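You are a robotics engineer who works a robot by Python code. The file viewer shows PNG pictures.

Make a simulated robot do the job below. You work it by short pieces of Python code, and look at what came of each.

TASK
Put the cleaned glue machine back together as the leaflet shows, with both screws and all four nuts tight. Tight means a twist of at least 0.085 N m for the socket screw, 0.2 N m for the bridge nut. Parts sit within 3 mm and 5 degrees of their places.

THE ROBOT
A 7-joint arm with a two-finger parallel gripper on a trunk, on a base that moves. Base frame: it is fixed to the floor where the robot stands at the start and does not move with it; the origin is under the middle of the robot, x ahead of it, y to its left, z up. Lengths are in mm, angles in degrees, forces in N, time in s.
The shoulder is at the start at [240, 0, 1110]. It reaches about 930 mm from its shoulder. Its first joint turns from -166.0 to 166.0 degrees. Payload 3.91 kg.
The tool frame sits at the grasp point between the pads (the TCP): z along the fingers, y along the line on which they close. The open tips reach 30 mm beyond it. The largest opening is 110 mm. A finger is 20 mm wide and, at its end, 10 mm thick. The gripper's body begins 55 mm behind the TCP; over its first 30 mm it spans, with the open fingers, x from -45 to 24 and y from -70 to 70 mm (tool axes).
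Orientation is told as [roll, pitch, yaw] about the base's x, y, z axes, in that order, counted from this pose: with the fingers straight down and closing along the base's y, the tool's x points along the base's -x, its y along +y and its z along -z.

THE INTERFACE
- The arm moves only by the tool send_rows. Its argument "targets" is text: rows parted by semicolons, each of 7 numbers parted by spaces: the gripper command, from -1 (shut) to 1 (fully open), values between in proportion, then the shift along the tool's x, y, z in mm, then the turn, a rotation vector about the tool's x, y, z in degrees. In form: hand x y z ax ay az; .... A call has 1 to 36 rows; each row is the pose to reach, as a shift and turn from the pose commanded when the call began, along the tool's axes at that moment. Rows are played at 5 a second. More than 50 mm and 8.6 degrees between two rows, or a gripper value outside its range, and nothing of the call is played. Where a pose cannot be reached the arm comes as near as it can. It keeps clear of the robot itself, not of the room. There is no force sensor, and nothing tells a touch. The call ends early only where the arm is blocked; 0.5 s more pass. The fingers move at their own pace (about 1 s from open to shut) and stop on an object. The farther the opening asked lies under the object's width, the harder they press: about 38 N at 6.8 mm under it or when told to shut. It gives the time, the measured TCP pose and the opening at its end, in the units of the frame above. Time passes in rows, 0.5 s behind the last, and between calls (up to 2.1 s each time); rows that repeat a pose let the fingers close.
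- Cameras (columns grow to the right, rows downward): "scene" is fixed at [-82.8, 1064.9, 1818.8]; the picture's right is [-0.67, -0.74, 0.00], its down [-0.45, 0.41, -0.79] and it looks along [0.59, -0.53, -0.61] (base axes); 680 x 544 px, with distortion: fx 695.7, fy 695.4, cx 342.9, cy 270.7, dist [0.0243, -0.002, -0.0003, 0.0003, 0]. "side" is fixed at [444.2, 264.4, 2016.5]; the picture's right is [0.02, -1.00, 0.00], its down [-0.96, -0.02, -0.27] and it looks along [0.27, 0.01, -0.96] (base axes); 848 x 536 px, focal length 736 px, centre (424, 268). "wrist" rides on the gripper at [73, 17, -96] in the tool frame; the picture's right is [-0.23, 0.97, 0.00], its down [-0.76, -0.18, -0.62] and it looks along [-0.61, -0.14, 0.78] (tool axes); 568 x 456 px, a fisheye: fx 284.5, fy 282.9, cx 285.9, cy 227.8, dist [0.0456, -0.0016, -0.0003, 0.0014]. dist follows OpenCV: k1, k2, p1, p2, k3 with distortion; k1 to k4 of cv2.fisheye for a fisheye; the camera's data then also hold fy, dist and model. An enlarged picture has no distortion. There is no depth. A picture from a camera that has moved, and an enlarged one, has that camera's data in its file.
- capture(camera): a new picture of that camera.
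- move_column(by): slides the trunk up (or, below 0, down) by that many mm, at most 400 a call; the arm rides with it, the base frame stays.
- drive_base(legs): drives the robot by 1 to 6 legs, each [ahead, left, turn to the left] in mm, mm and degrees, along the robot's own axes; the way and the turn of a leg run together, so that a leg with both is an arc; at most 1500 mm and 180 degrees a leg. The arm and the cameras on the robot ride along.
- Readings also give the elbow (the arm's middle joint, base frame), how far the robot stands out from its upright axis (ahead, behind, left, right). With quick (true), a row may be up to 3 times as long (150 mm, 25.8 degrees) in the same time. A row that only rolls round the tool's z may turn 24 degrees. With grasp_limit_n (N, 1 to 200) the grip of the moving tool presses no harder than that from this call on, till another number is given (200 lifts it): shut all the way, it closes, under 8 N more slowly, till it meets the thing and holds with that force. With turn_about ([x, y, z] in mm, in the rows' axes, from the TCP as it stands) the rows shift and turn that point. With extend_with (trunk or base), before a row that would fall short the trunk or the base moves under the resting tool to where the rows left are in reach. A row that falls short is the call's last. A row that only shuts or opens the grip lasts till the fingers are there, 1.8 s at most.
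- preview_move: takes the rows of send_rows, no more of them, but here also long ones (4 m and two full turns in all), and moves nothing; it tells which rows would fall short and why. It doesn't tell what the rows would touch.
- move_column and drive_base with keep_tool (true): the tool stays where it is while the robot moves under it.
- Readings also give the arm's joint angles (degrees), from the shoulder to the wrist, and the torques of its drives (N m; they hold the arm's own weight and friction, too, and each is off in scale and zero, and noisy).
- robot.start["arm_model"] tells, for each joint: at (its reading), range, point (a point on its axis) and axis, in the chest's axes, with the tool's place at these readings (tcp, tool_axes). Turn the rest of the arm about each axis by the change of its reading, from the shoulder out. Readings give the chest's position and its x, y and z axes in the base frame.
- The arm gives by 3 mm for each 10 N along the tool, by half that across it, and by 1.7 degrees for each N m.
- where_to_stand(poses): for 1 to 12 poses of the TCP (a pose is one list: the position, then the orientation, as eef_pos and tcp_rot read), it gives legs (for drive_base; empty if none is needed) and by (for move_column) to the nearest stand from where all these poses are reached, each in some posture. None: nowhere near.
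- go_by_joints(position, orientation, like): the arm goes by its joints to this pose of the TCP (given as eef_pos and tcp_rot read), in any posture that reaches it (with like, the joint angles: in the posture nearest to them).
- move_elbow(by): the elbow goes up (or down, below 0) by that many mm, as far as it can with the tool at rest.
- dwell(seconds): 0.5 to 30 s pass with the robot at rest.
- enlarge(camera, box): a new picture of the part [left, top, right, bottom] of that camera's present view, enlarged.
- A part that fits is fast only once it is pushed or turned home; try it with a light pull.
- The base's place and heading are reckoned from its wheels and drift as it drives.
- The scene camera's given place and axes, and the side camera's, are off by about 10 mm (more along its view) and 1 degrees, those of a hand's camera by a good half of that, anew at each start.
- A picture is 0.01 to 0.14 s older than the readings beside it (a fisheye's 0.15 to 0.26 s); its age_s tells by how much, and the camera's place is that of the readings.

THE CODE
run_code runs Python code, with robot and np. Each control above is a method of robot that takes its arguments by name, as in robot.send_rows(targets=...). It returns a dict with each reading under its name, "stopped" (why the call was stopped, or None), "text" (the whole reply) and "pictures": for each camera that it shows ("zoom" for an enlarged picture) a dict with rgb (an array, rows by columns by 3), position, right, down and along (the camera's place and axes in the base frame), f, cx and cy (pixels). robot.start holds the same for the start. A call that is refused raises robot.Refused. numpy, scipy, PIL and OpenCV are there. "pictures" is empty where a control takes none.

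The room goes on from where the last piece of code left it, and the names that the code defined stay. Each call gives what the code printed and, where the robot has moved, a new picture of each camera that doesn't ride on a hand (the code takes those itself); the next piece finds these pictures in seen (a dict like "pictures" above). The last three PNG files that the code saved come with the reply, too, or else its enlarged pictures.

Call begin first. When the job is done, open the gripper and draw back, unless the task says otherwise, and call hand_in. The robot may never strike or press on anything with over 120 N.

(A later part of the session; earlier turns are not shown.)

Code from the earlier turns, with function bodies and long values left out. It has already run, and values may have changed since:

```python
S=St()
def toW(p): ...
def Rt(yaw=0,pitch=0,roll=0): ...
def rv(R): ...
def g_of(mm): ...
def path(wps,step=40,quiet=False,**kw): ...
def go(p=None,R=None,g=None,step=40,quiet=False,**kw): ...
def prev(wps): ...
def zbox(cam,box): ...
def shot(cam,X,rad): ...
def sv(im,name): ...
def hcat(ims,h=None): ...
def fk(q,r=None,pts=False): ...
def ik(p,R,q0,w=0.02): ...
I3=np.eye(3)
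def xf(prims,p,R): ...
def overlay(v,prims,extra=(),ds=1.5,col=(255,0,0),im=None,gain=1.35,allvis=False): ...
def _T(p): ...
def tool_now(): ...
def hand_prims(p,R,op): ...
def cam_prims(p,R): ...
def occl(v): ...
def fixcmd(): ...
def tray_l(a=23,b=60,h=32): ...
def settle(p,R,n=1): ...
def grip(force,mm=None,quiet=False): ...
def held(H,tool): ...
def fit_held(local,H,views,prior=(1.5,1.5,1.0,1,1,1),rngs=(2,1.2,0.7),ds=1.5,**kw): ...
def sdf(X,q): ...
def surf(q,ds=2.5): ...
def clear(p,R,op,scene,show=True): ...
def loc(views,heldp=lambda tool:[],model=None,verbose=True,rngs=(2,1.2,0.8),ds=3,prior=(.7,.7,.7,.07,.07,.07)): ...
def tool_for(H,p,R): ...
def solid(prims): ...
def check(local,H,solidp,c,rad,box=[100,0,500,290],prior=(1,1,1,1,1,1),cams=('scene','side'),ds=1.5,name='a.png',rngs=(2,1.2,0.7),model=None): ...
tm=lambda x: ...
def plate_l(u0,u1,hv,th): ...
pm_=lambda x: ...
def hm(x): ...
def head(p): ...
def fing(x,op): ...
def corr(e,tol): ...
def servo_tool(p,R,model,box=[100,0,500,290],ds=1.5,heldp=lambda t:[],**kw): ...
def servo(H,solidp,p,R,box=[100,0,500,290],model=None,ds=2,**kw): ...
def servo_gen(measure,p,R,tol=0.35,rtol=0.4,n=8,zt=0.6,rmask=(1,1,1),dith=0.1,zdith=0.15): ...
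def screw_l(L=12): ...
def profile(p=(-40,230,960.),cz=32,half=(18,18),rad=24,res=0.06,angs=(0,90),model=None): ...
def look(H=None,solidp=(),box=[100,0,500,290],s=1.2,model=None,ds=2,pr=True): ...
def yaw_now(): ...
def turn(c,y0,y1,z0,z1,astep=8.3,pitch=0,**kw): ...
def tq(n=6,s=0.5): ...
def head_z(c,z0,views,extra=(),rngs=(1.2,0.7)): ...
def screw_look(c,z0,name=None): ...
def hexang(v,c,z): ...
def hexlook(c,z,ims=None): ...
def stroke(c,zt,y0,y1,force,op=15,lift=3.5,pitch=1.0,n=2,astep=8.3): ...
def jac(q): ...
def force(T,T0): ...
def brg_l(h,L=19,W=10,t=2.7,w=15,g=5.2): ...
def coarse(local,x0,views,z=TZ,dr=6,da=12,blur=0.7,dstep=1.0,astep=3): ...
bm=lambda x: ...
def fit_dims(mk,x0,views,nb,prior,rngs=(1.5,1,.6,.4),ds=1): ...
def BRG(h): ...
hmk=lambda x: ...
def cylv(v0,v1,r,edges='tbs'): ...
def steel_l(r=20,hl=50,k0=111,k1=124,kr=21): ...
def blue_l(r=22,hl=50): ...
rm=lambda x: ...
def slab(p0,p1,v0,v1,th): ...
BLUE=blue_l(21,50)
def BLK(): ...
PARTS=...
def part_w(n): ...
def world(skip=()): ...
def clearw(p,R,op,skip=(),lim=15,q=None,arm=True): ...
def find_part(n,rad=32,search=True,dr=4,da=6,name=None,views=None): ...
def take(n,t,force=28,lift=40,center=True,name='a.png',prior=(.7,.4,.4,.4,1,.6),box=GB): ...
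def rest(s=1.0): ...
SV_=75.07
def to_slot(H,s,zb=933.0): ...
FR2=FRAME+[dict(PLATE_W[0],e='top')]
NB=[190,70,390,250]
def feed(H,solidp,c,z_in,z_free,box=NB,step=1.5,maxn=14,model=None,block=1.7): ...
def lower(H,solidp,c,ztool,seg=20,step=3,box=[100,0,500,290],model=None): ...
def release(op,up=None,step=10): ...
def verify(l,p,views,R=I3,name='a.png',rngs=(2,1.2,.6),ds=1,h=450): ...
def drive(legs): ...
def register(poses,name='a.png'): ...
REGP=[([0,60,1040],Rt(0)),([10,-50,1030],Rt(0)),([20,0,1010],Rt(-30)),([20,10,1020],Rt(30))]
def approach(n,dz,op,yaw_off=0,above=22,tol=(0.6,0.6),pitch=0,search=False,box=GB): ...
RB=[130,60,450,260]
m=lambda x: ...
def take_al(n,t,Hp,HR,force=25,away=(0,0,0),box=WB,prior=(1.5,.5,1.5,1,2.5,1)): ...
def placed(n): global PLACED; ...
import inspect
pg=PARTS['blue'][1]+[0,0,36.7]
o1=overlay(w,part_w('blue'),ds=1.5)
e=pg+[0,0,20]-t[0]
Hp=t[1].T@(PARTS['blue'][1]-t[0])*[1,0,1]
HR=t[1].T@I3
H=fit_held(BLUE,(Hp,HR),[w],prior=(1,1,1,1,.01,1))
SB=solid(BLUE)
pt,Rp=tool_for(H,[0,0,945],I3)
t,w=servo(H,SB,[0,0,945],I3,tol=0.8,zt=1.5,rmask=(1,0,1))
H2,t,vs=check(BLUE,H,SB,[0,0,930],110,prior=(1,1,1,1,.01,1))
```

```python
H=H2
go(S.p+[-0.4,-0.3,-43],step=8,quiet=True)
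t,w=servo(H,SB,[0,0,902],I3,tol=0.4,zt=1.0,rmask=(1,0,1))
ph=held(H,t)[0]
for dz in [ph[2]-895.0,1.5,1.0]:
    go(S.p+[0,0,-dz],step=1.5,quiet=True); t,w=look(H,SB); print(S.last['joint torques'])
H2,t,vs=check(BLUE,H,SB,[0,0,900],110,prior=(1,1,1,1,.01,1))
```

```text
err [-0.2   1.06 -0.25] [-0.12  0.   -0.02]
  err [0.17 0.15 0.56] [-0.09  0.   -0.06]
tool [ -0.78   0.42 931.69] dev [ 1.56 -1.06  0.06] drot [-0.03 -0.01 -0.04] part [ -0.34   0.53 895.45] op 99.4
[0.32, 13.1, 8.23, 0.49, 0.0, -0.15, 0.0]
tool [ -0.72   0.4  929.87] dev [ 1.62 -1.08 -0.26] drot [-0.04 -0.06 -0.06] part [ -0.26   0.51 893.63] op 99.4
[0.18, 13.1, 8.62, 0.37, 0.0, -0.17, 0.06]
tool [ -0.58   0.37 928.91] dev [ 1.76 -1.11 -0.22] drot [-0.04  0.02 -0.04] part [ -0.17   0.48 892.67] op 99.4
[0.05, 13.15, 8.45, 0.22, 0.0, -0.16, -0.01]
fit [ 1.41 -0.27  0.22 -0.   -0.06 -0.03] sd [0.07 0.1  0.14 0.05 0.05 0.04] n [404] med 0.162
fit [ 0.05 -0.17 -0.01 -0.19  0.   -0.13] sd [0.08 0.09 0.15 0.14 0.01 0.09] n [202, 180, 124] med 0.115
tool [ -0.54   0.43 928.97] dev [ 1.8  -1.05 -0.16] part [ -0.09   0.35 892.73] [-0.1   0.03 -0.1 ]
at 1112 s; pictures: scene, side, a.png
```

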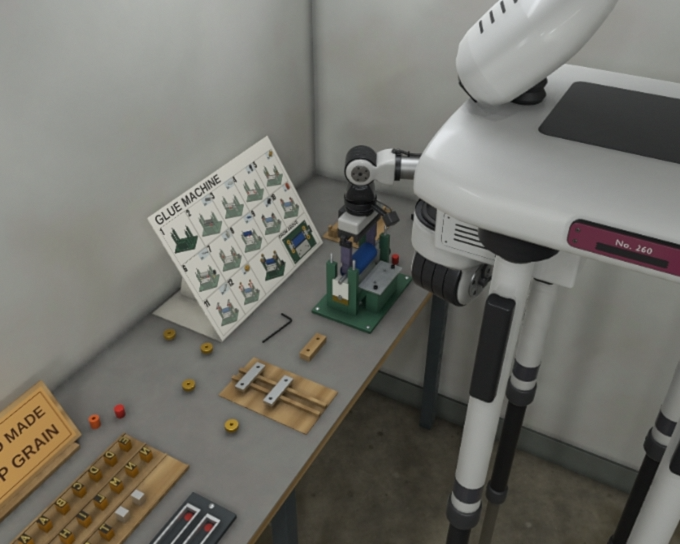

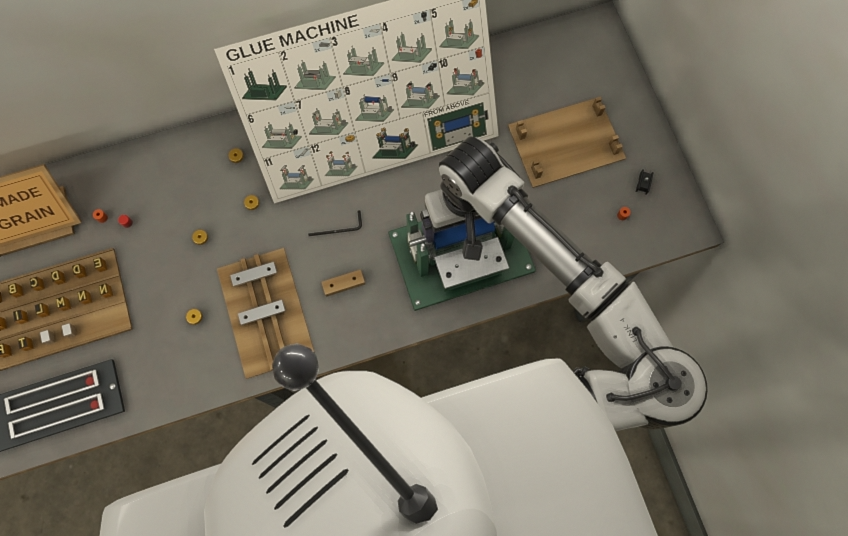

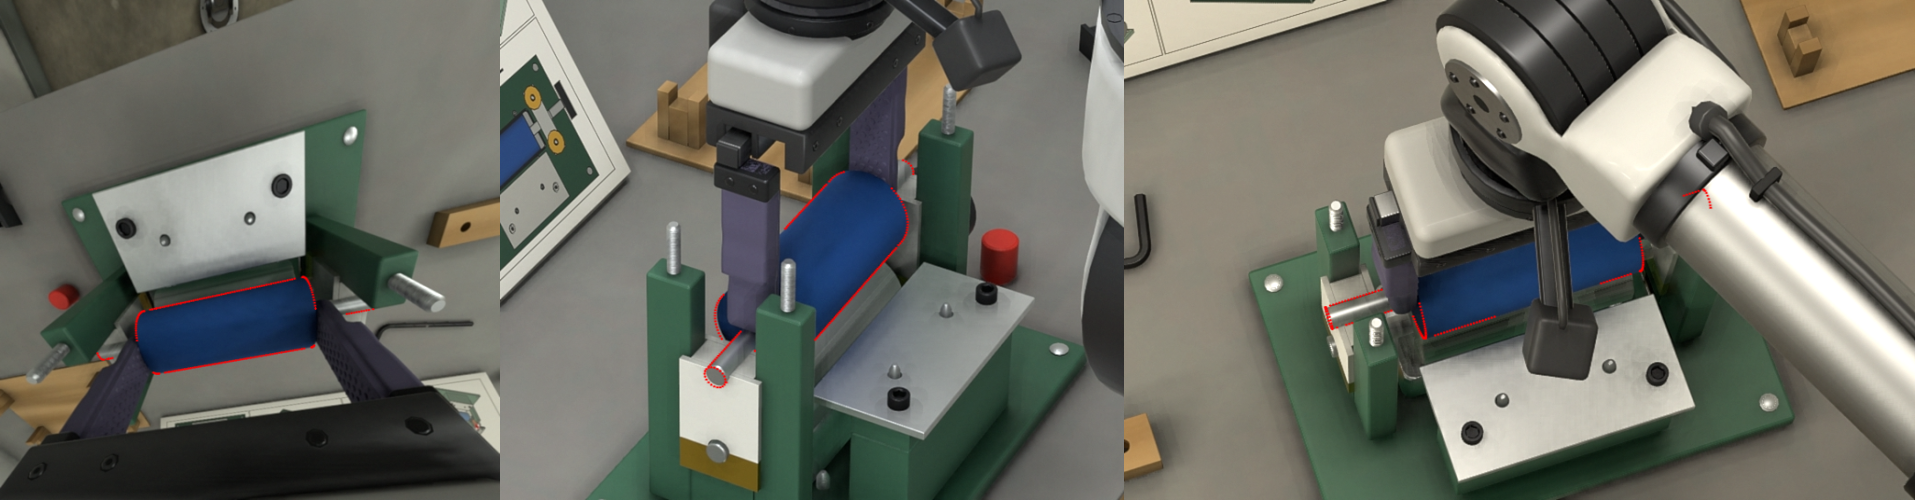

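```python
go(S.p+[0,0,-1.0],step=1,quiet=True); t,w=look(H2,SB); print(S.last['joint torques'])
release(106,1010)
t,w=look(); w.tool=t
vs=[w,shot('scene',[0,0,900],110),shot('side',[0,0,900],110)]
for q in vs: q.tool=t
x=verify(BLUE,[0,0,893],vs,h=500)
print(x)
```

```text
tool [ -0.77   0.74 928.75] dev [ 1.57 -0.74  0.61] drot [-0.04 -0.09 -0.04] part [ -0.23   0.67 892.5 ] op 99.4
[-0.41, 12.46, 6.79, 1.4, 0.49, -0.26, 0.0]
tool [  -1.44    1.2  1010.48] dev [ 0.9  -0.28  0.48] drot [-0.04 -0.14 -0.04] op 106.6
fit [-0.35  1.89 -0.19 -0.07  0.   -0.06] sd [0.06 0.06 0.11 0.11 3.   0.06] n [442, 406, 393] med 0.167
[-0.35  1.89 -0.19 -0.07  0.   -0.06]
at 1118 s; pictures: scene, side, a.png
```

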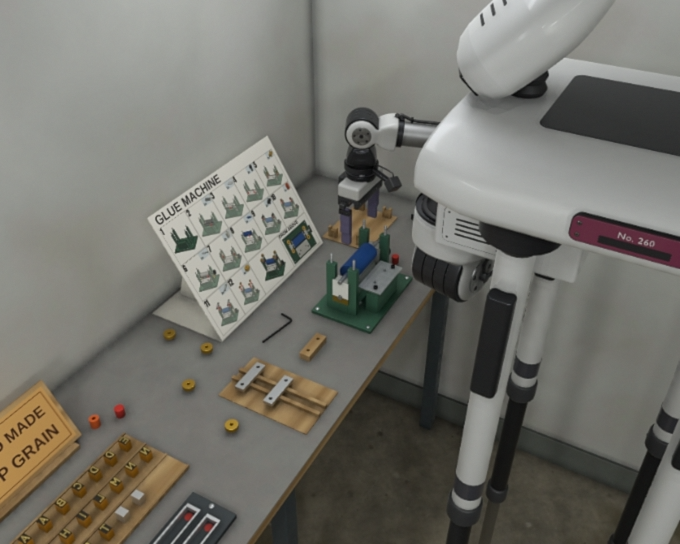

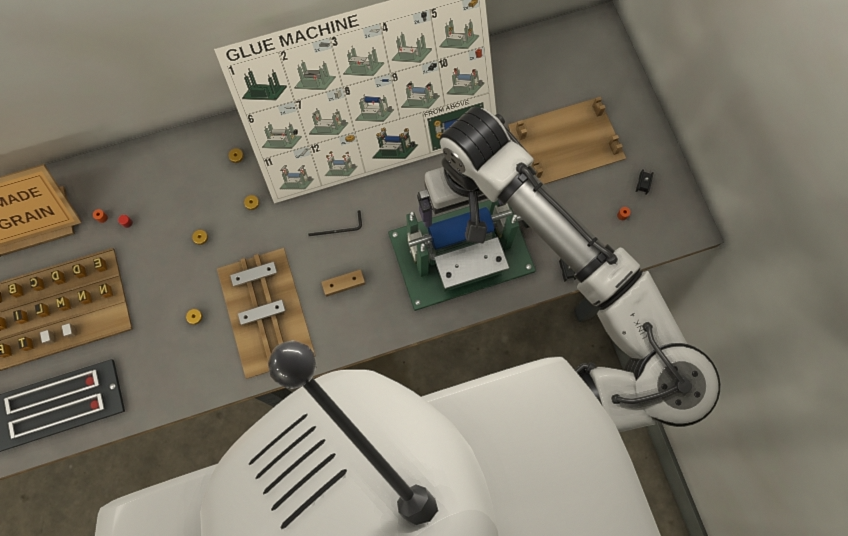

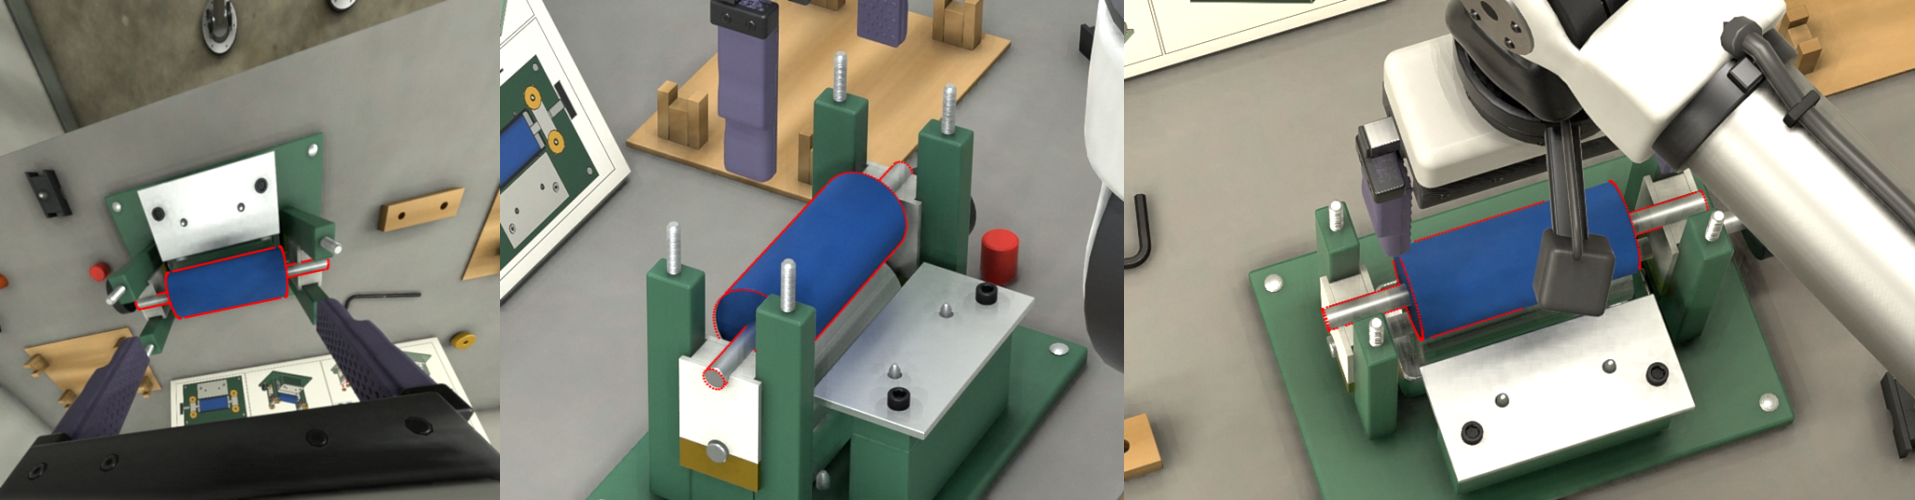

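```python
PARTS['blue'][1]=np.array([-0.3,1.9,892.8])
Bw=solid(part_w('blue'))
path([(None,None,g_of(110)),(S.p*[1,1,0]+[0,0,955],None,None,20)],quiet=True)
t,w=look(); 
go(S.p+np.array([0,0,932])-t[0],step=6,quiet=True)
t,w=servo_tool([0,0,931],Rt(0),FR2,box=[100,0,500,290],heldp=lambda t:Bw,tol=(0.8,0.3),zt=0.8,ds=2)
grip(5); rest(1.0)
t,w=look(); 
release(108); rest(0.5)
t,w=look(); vs=[w,shot('scene',[0,0,900],110),shot('side',[0,0,900],110)]
for q in vs: q.tool=t
x=verify(BLUE,[0,0,893],vs,h=500)
```

```text
tool [ -1.09   1.06 956.05] dev [ 1.25 -0.42  1.05] drot [-0.02 -0.07 -0.04] op 109.5
  err [ 0.43  0.04 -0.12] [0.28 0.4  0.3 ]
  err [-0.59 -0.17 -0.13] [-0.18  0.08 -0.23]
t1127 cmd [ -0.82   0.46 930.83] dev [1.44 0.78 0.84] drot [ 0.15 -0.22  0.27] open 99.9 q [103  88 -91 129  88 -91  25] elb [-341. -120. 1131.]
tool [  0.58   0.32 931.18] dev [ 1.4  -0.14  0.35] drot [ 0.13 -0.22  0.16] op 100.0
tool [  0.58   0.34 931.17] dev [ 1.4  -0.12  0.35] drot [ 0.13 -0.22  0.16] op 108.0
fit [-0.2   0.47 -0.39 -0.09  0.   -0.07] sd [0.06 0.06 0.11 0.12 3.   0.08] n [348, 295, 195] med 0.121
at 1133 s; pictures: scene, side, a.png
```

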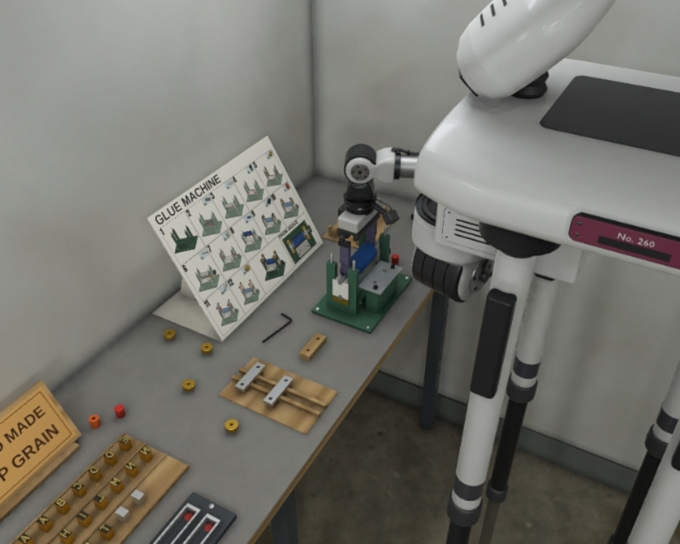

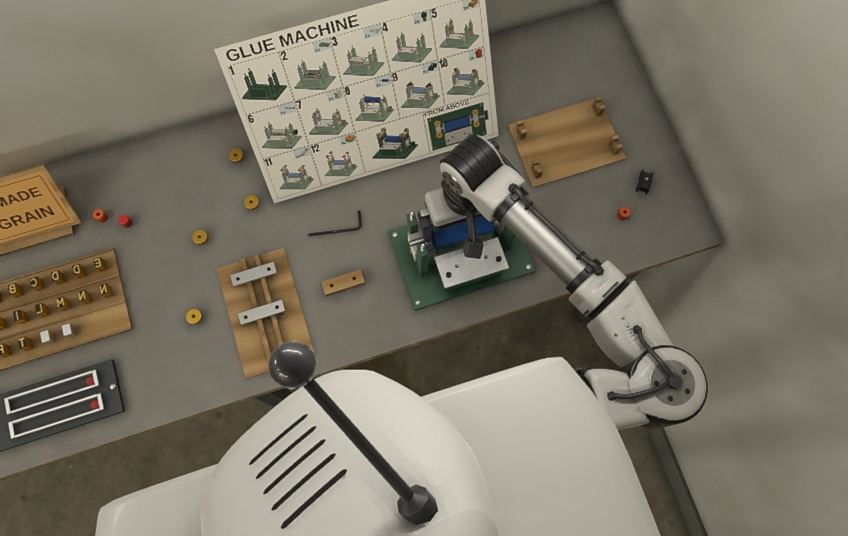

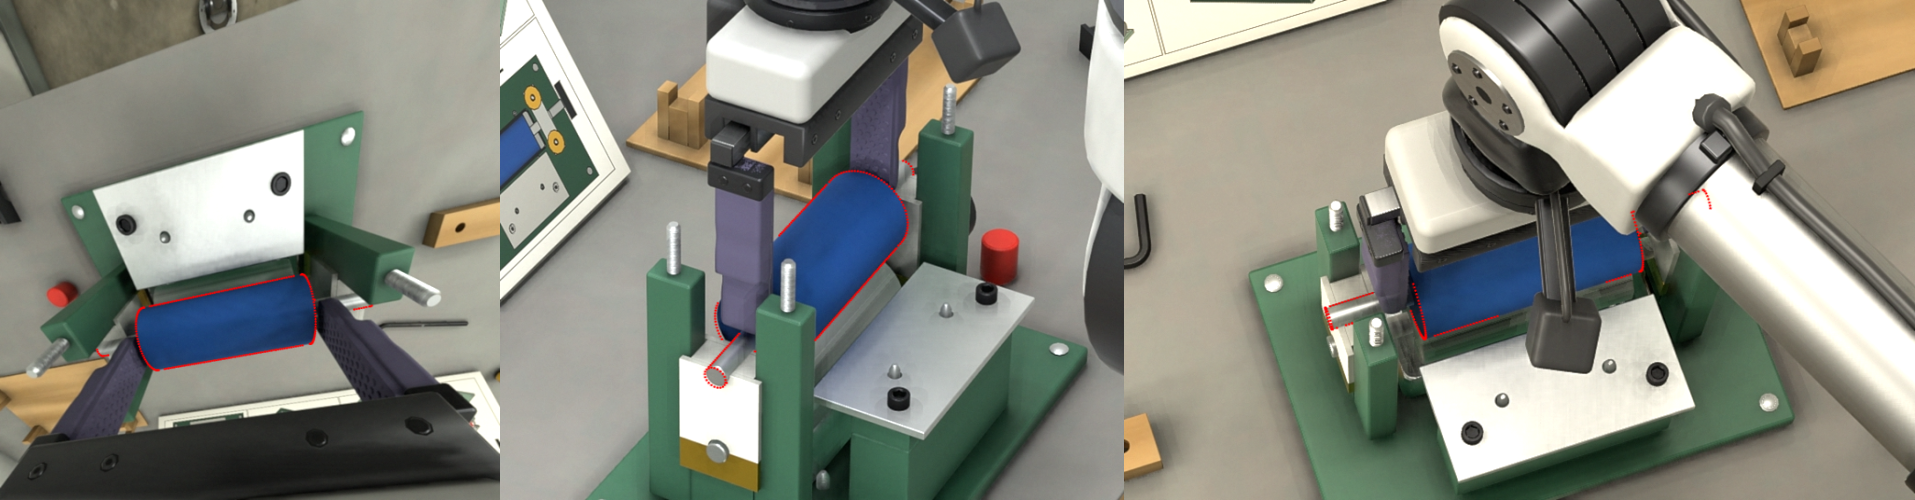

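```python
path([(None,None,1.0),(None,)],quiet=True)
path([(S.p+[0,0,18],None,None,2),([S.p[0],S.p[1],1010],None,None,20)],quiet=True)
t,w=look(); vs=[w,shot('scene',[0,0,900],110),shot('side',[0,0,900],110)]
for q in vs: q.tool=t
x=verify(BLUE,[0,0,893],vs,h=500)
PARTS['blue'][1]=np.array([0,0,893])+x[:3]; placed('blue')
for n in ['black1','black2']:
    l,p,y=PARTS[n]; clearw(p+[0,0,39.5],Rt(y),32,[n])
```

```text
tool [   0.71   -0.62 1010.4 ] dev [ 1.54 -1.09  0.4 ] drot [ 0.09 -0.36  0.18] op 108.0
fit [-0.25  0.48 -0.22 -0.07  0.   -0.04] sd [0.06 0.06 0.1  0.1  3.   0.06] n [443, 404, 374] med 0.144
clear {'tipA/table': 9.0, 'tipB/table': 9.0} [ 121   83 -103  113   79  -81    0]
clear {'tipA/table': 9.0, 'tipB/table': 9.0} [ 91  81 -93  55  84 -82   0]
at 1137 s; pictures: scene, side, a.png
```

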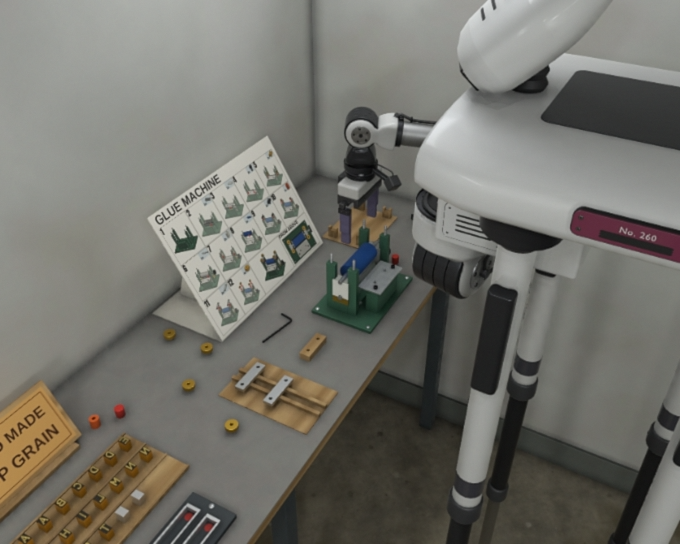

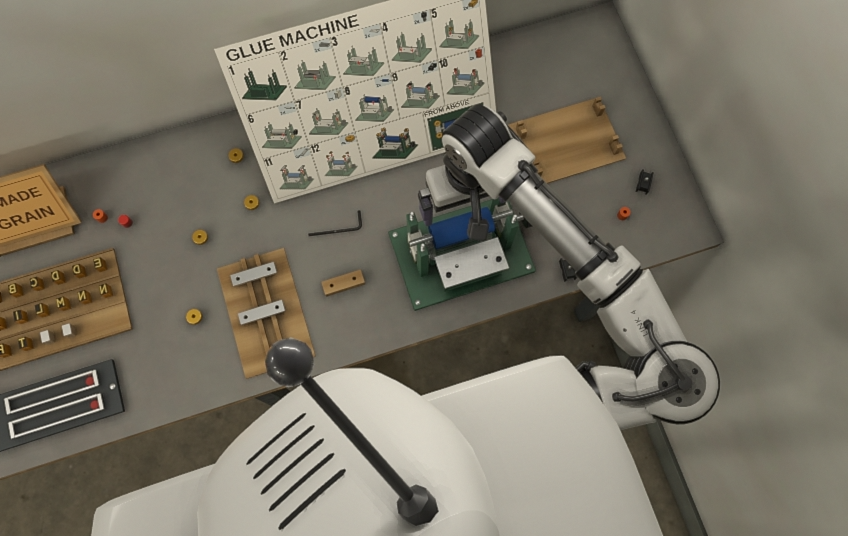

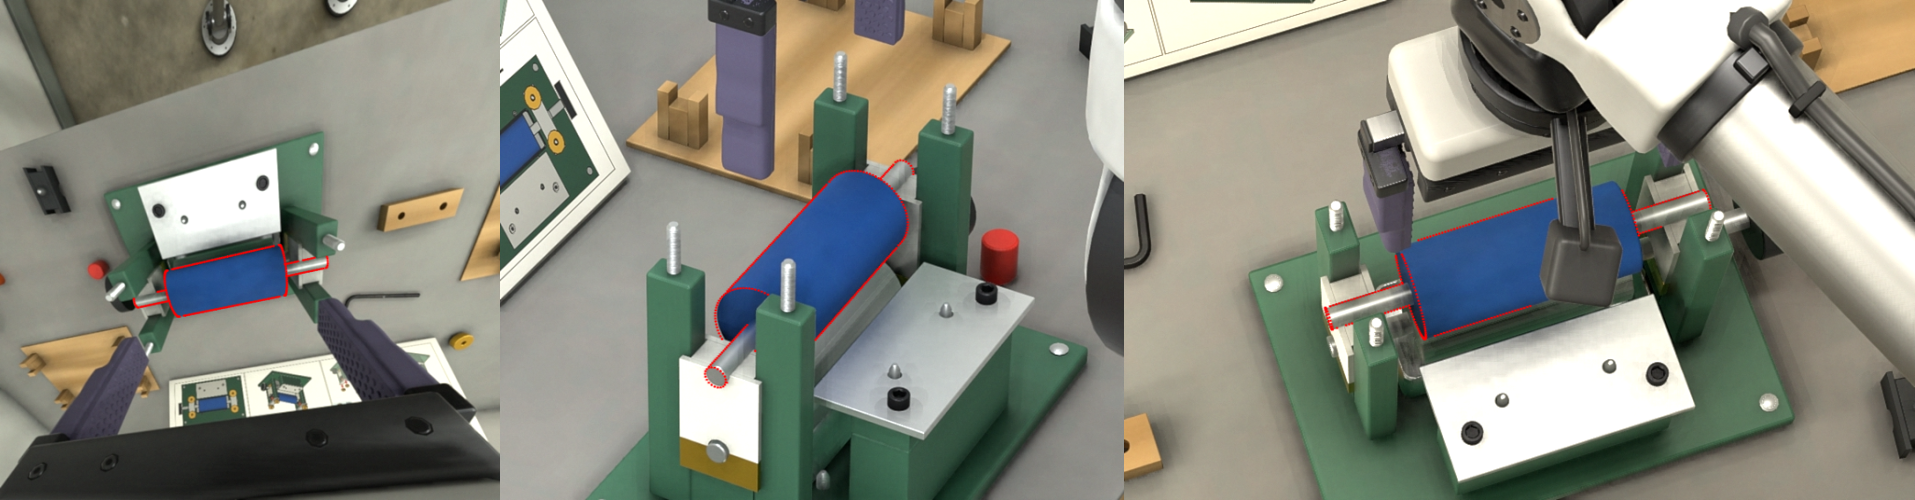

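```python
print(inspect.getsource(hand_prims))
l,p,y=PARTS['black1']
path([([-20,-100,1010],None,g_of(32)),([p[0],p[1],1010],Rt(y)),([p[0],p[1],900],None,None,25)])
t,w=approach('black1',39.5,32)
sv(overlay(w,part_w('black1'),ds=1,gain=2.0),'a.png')
```

```text
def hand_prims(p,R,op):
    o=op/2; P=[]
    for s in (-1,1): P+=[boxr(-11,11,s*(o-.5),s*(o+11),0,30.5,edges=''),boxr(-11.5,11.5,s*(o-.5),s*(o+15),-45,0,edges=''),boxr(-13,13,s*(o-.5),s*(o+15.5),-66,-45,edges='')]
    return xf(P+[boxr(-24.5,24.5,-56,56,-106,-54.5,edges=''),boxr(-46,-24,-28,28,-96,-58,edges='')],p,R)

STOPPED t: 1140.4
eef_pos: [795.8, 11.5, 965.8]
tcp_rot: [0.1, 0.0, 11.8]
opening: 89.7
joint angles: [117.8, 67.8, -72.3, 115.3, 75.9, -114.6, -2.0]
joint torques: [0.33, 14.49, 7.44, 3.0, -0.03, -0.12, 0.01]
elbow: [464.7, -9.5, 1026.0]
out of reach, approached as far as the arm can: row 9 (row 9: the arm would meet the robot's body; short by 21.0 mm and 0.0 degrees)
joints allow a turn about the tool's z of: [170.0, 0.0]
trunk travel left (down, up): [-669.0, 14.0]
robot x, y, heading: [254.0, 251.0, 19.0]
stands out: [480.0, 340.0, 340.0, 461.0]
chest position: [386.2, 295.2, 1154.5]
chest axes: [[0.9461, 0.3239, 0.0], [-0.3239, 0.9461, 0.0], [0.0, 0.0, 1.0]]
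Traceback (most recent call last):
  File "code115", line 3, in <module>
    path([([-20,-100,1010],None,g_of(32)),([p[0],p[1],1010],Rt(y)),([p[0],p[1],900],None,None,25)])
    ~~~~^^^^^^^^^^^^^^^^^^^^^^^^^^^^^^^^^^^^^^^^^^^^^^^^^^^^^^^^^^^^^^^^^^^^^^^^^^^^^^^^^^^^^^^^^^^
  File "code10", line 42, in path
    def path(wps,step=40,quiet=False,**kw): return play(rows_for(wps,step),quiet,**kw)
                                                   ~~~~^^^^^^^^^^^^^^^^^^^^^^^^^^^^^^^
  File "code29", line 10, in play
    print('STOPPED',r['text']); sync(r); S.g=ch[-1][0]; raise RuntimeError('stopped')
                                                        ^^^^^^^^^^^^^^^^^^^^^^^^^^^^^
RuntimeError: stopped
at 1141 s; pictures: scene, side
```

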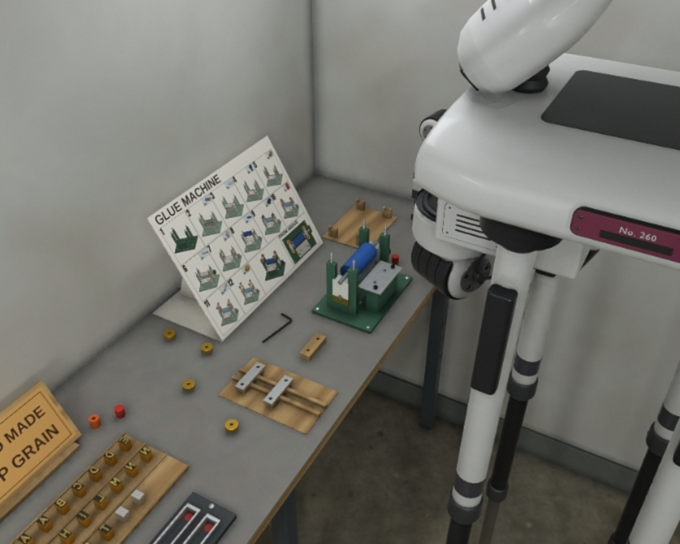

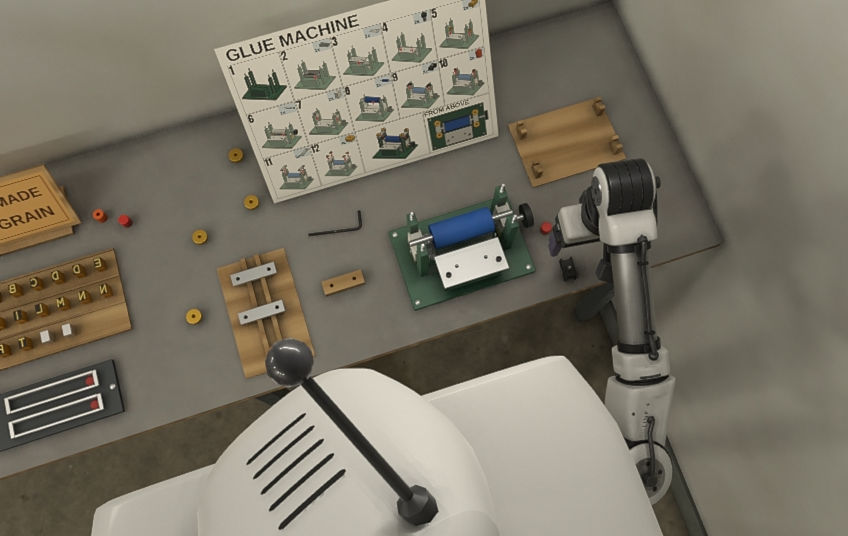

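```python
print(S.p,S.g,toW(S.last['elbow']))
prev([(p+[0,0,39.5],Rt(y))])
```

```text
[ -98.28 -164.44  965.67] -0.4181818181818182 [-418.05  -76.04 1025.87]
would fall short: row 1 (row 1: the arm would meet the robot's body; short by 127.0 mm and 0.0 degrees; another posture of the arm reaches the last pose; with extend_with the robot looks for a place from which the rows are in reach)
at 1143 s; pictures: scene, side
```

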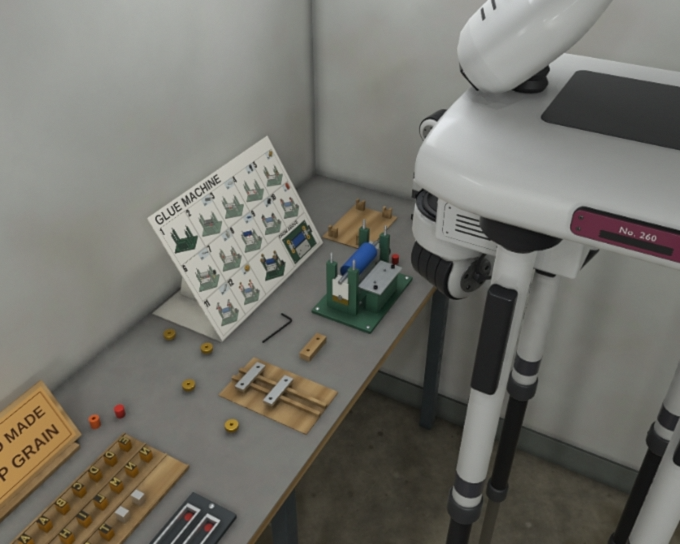

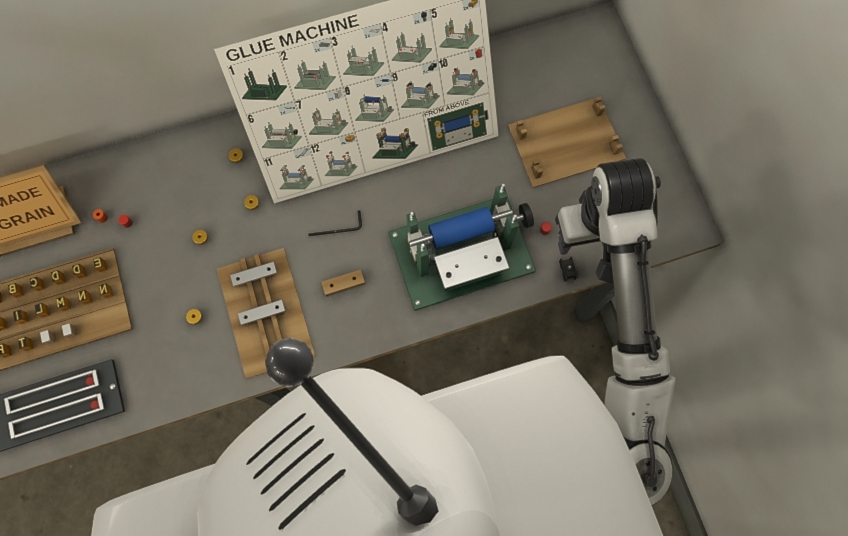

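```python
q0=np.array([103,88,-91,129,88,-91,25.])
for back in (0,90):
  print('back',back)
  for n,P,Y in [('black1',[-101,-163,838],-7),('black2',[7,-352,838],-35),('sprR',[-38,-291,838],0),('sprL',[244,580,838],0),('brg',[-14,354,845],0),('nut4',[280,325,835],0),('nut1',[16,465,835],0),('studL',[-27,75,975],0),('studR',[-27,-75,975],0),('slotR',[0,-75,933],0)]:
    q,e=ik(np.array(P,float)+[back,0,0],Rt(Y),q0); pts=fk(q,pts=True)[2]
    print(' ',n,np.round(q).astype(int),np.round(e,1),'elbow',pts[3].round())
print(REGP)
```

```text
back 0
  black1 [ 121   84 -103  113   79  -80    0] 0.0 elbow [-448.  -86. 1109.]
  black2 [ 91  81 -94  55  85 -82   0] 0.0 elbow [-264. -119. 1097.]
  sprR [105  82 -97  80  83 -81 -24] 0.0 elbow [-349. -116. 1101.]
  sprL [  0  80 -92  65  81 -84  65] 0.0 elbow [  61.  271. 1088.]
  brg [  52   65 -102  139   65 -101   86] 0.0 elbow [-69.   0. 998.]
  nut4 [ 33  79 -94  82  79 -85  50] 0.0 elbow [  22.   75. 1081.]
  nut1 [ 30  66 -97 124  67 -98  94] 0.0 elbow [   9.  105. 1006.]
  studL [101  91 -85 140  94 -93  39] 0.0 elbow [-329. -122. 1161.]
  studR [110  90 -86 122  92 -93  12] 0.0 elbow [-386. -112. 1157.]
  slotR [106  88 -91 119  87 -90  12] 0.0 elbow [-359. -118. 1140.]
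back 90
  black1 [ 107   82 -100  103   80  -82    5] 0.0 elbow [-365. -113. 1100.]
  black2 [ 71  81 -92  29  87 -81  -7] 0.0 elbow [-144.  -87. 1098.]
  sprR [ 90  82 -95  67  84 -82 -23] 0.0 elbow [-261. -119. 1098.]
  sprL [-20  81 -90  17  88 -81  37] 0.2 elbow [  29.  393. 1098.]
  brg [ 47  72 -98 124  71 -94  77] 0.0 elbow [ -37.   10. 1037.]
  nut4 [ 19  80 -92  52  84 -82  34] 0.0 elbow [  54.  156. 1093.]
  nut1 [ 27  72 -95 109  72 -91  83] 0.0 elbow [  28.  112. 1042.]
  studL [ 87  91 -86 126  93 -92  38] 0.0 elbow [-241. -121. 1163.]
  studR [ 96  91 -87 109  92 -93  13] 0.0 elbow [-295. -124. 1160.]
  slotR [ 92  88 -91 105  88 -90  13] 0.0 elbow [-268. -123. 1140.]
[([0, 60, 1040], array([[-1.,  0.,  0.],
       [ 0.,  1.,  0.],
       [ 0.,  0., -1.]])), ([10, -50, 1030], array([[-1.,  0.,  0.],
       [ 0.,  1.,  0.],
       [ 0.,  0., -1.]])), ([20, 0, 1010], array([[-0.87,  0.5 ,  0.  ],
       [ 0.5 ,  0.87,  0.  ],
       [ 0.  ,  0.  , -1.  ]])), ([20, 10, 1020], array([[-0.87, -0.5 ,  0.  ],
       [-0.5 ,  0.87,  0.  ],
       [ 0.  ,  0.  , -1.  ]]))]
at 1143 s; pictures: none, as the robot has not moved
```

```python
l,p,y=PARTS['black2']
wps=[([-70,-230,985],Rt(-15),g_of(32)),([p[0],p[1],960],Rt(y)),([p[0],p[1],890],None,None,25)]
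prev(wps+[(p+[0,0,39.5],)])
path(wps,grasp_limit_n=25)
t,w=approach('black2',39.5,32)
sv(overlay(w,part_w('black2'),ds=1,gain=2.0),'a.png')
```

```text
every row is in reach
t1146 cmd [   7.1 -352.1  890. ] dev [-1.7   1.02 -1.13] drot [-0.2  -0.1   0.02] open 31.9 q [ 93  79 -82  59  77 -91   1] elb [-274. -118. 1095.]
clear {'tipA/table': 9.0, 'tipB/table': 9.0} [ 91  76 -84  55  75 -87  -1]
fit [   7.48 -351.94  -35.52] sd [0.07 0.07 0.19] n [425] med 0.105
  err [ 0.05 -1.04  1.56] [ 0.28  0.21 -0.02]
  err [0.32 0.58 0.45] [-0.22 -0.09 -0.05]
at 1152 s; pictures: scene, side, a.png
```

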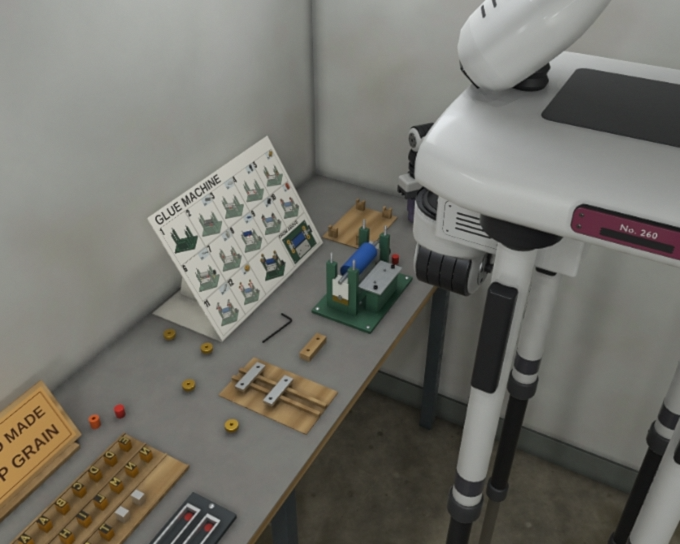

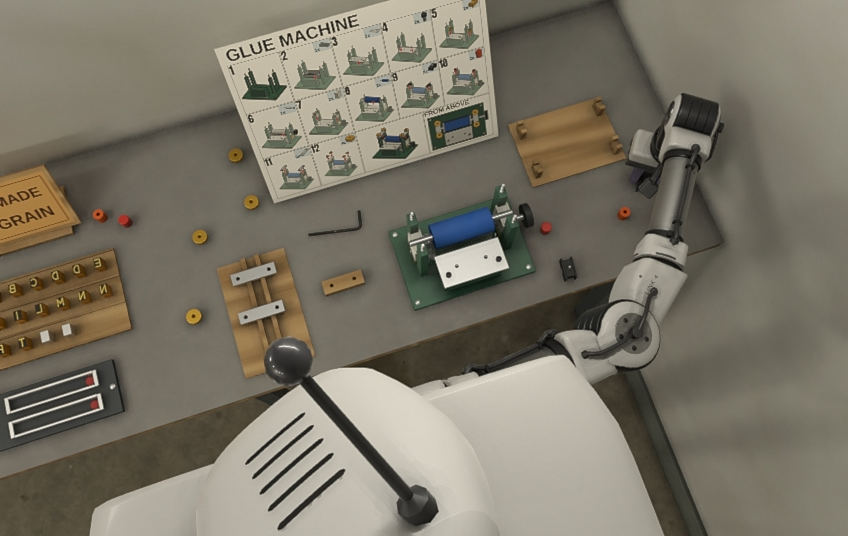

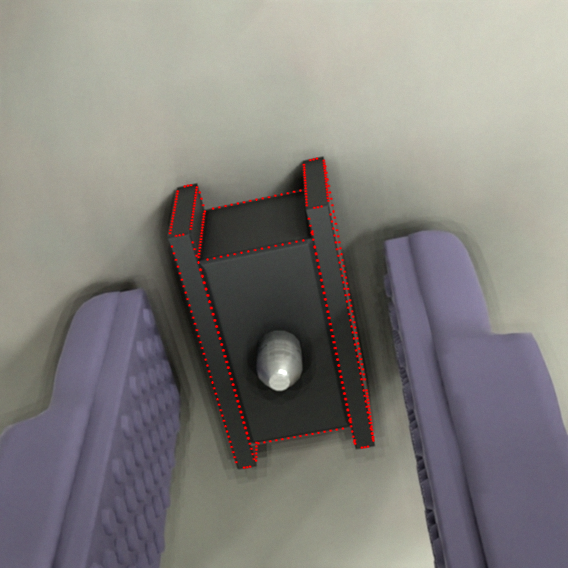

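```python
H=take('black2',t,force=25)
SK=solid(BLK())
pt,Rp=to_slot(H,-1)
t,w=servo(H,SK,[0,-SV_,932],I3,box=NB,tol=0.35,rtol=0.4,zt=1.0,ds=1.2)
H2,t,vs=check(BLK(),H,SK,[0,-SV_,935],45,box=NB,prior=(.5,.3,.5,.5,1,.5),ds=1,name='b.png')
print(H[0],H2[0])
```

```text
opening 20.1
fit [-0.14  0.05  0.26 -0.04  0.43 -0.02] sd [0.2  0.09 0.29 0.3  0.57 0.21] n [389] med 0.105
H [-0.06  0.   39.05] -> [ 0.08  0.05 38.8 ] part rot [  0.14   0.47 -35.52]
t1162 cmd [ -0.08 -75.23 979.8 ] dev [-1.54  4.87 -1.03] drot [-0.07  0.13  0.15] open 20.1 q [106  86 -82 119  90 -98  13] elb [-358. -118. 1130.]
  err [ 1.04 -3.09 -8.08] [ 0.12 -0.12 -0.21]
  err [ 0.31  0.83 -0.48] [-0.09  0.35  0.25]
  err [-0.57  0.43  0.63] [ 0.13 -0.14 -0.23]
  err [-0.55  0.44  0.59] [ 0.13 -0.14 -0.23]
  err [-0.03  0.25  0.55] [ 0.14 -0.13 -0.22]
fit [-0.12  0.38 -0.27  0.03  0.01 -0.  ] sd [0.23 0.11 0.4  0.05 0.06 0.06] n [157] med 0.103
fit [-0.58  0.04  0.73 -0.05  0.19  0.08] sd [0.1  0.09 0.12 0.3  0.39 0.19] n [310, 199, 118] med 0.093
tool [  0.01 -75.37 970.34] dev [-0.96  2.05 -1.25] part [ -0.57 -75.27 932.28] [-0.19  0.31  0.27]
[ 0.08  0.05 38.8 ] [ 0.65  0.09 38.06]
at 1170 s; pictures: scene, side, a.png, b.png
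```

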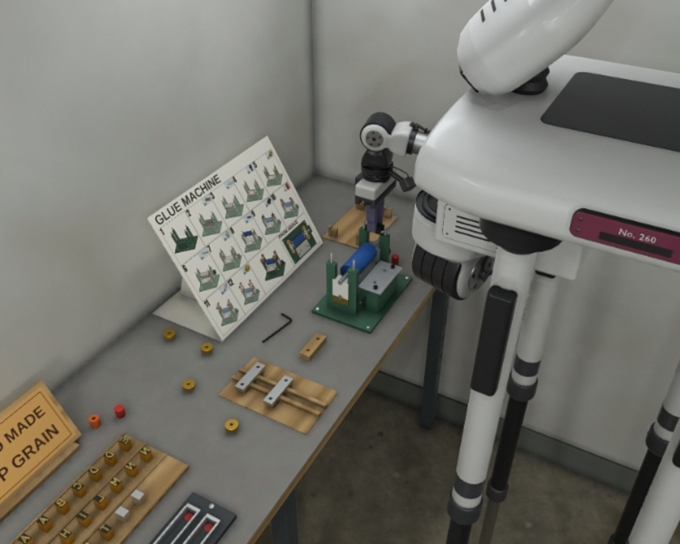

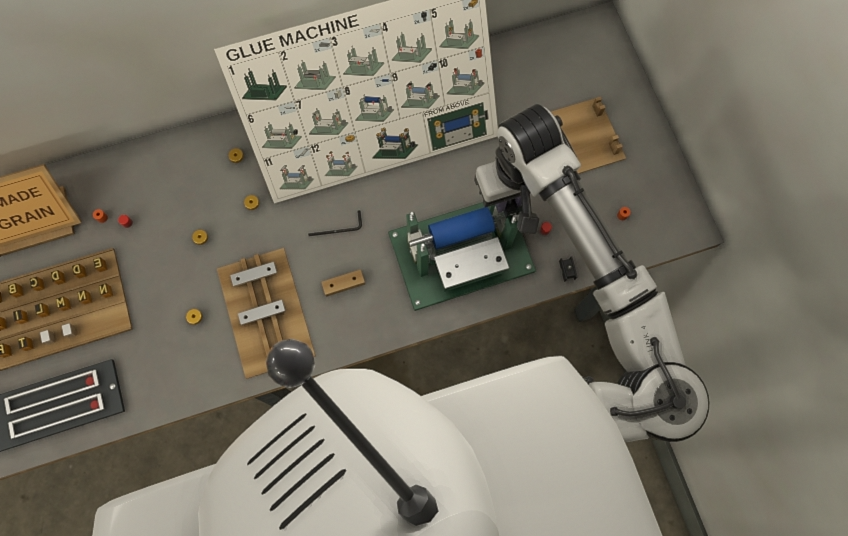

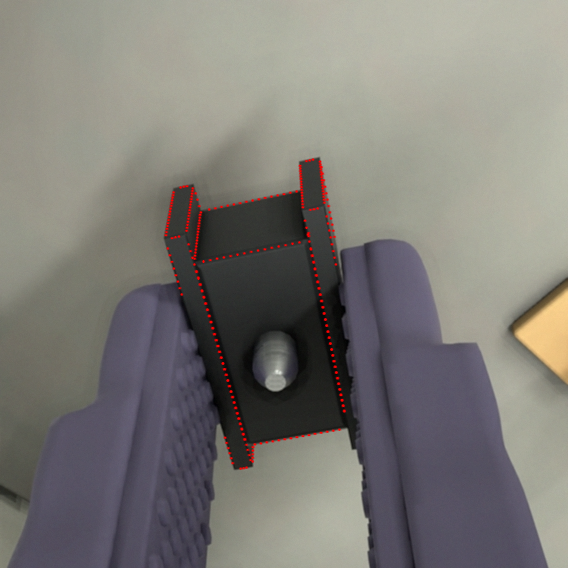

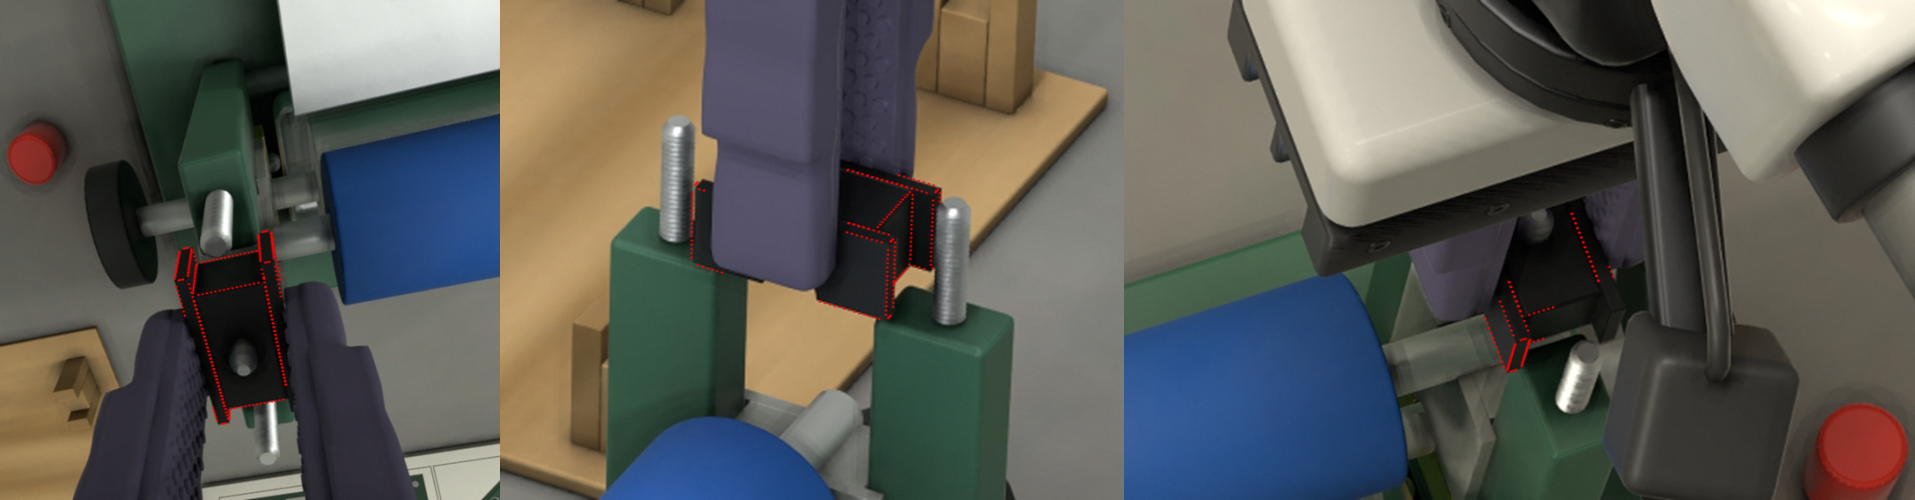

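```python
H=(0.3*H[0]+0.7*H2[0],H2[1])
t,w=servo(H,SK,[0,-SV_,931.5],I3,box=NB,tol=0.3,rtol=0.45,zt=1.0,ds=1.2)
ok,t=feed(H,SK,[0,-SV_],925,929.8); print(ok)
if ok:
    ok,t=lower(H,SK,[0,-SV_],896+H[0][2],seg=15)
H2,t,vs=check(BLK(),H,SK,[0,-SV_,910],45,box=NB,prior=(.5,.3,.5,.5,1,.5),ds=1,name='b.png')
```

```text
err [ 0.38  0.23 -0.45] [ 0.19 -0.32 -0.3 ]
  err [ 0.37  0.18 -0.57] [-0.06  0.13  0.18]
  err [ 0.36  0.18 -0.55] [-0.06  0.12  0.18]
  err [-0.52 -0.26  0.57] [-0.07  0.2   0.18]
  err [-0.06  1.1   0.42] [-0.09  0.12  0.21]
  err [0.25 0.27 0.79] [-0.08  0.06  0.16]
  part [  0.62   0.28 929.69] lag 0.48 rot [ 0.06 -0.1  -0.2 ]
  part [  0.66   0.25 928.59] lag 0.88 rot [ 0.08 -0.13 -0.15]
  part [  0.47   0.21 926.46] lag 0.25 rot [ 0.07 -0.08 -0.23]
  part [  0.42   0.23 925.43] lag 0.72 rot [ 0.03 -0.14 -0.22]
  part [ -0.05  -0.27 923.39] lag 0.19 rot [ 0.09 -0.23 -0.15]
True
tool [  0.44 -74.89 946.77] dev [-0.91  1.46 -1.46] drot [-0.37 -0.21 -0.06] part [  0.36 -74.76 908.48] op 20.1
tool [  0.38 -75.28 934.3 ] dev [-0.78  1.22 -1.45] drot [-0.18 -0.2  -0.14] part [  0.31 -75.03 896.01] op 20.1
fit [ 0.17 -0.   -0.37  0.   -0.    0.  ] sd [0.26 0.11 0.46 0.05 0.07 0.07] n [185] med 0.137
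fit [-0.35  0.04  0.51 -0.04 -0.43 -0.07] sd [0.12 0.1  0.14 0.34 0.5  0.21] n [193, 108, 99] med 0.083
tool [  0.25 -75.22 934.61] dev [-0.91  1.27 -1.13] part [ -0.19 -74.91 896.83] [ 0.03 -0.6  -0.29]
at 1194 s; pictures: scene, side, b.png
```

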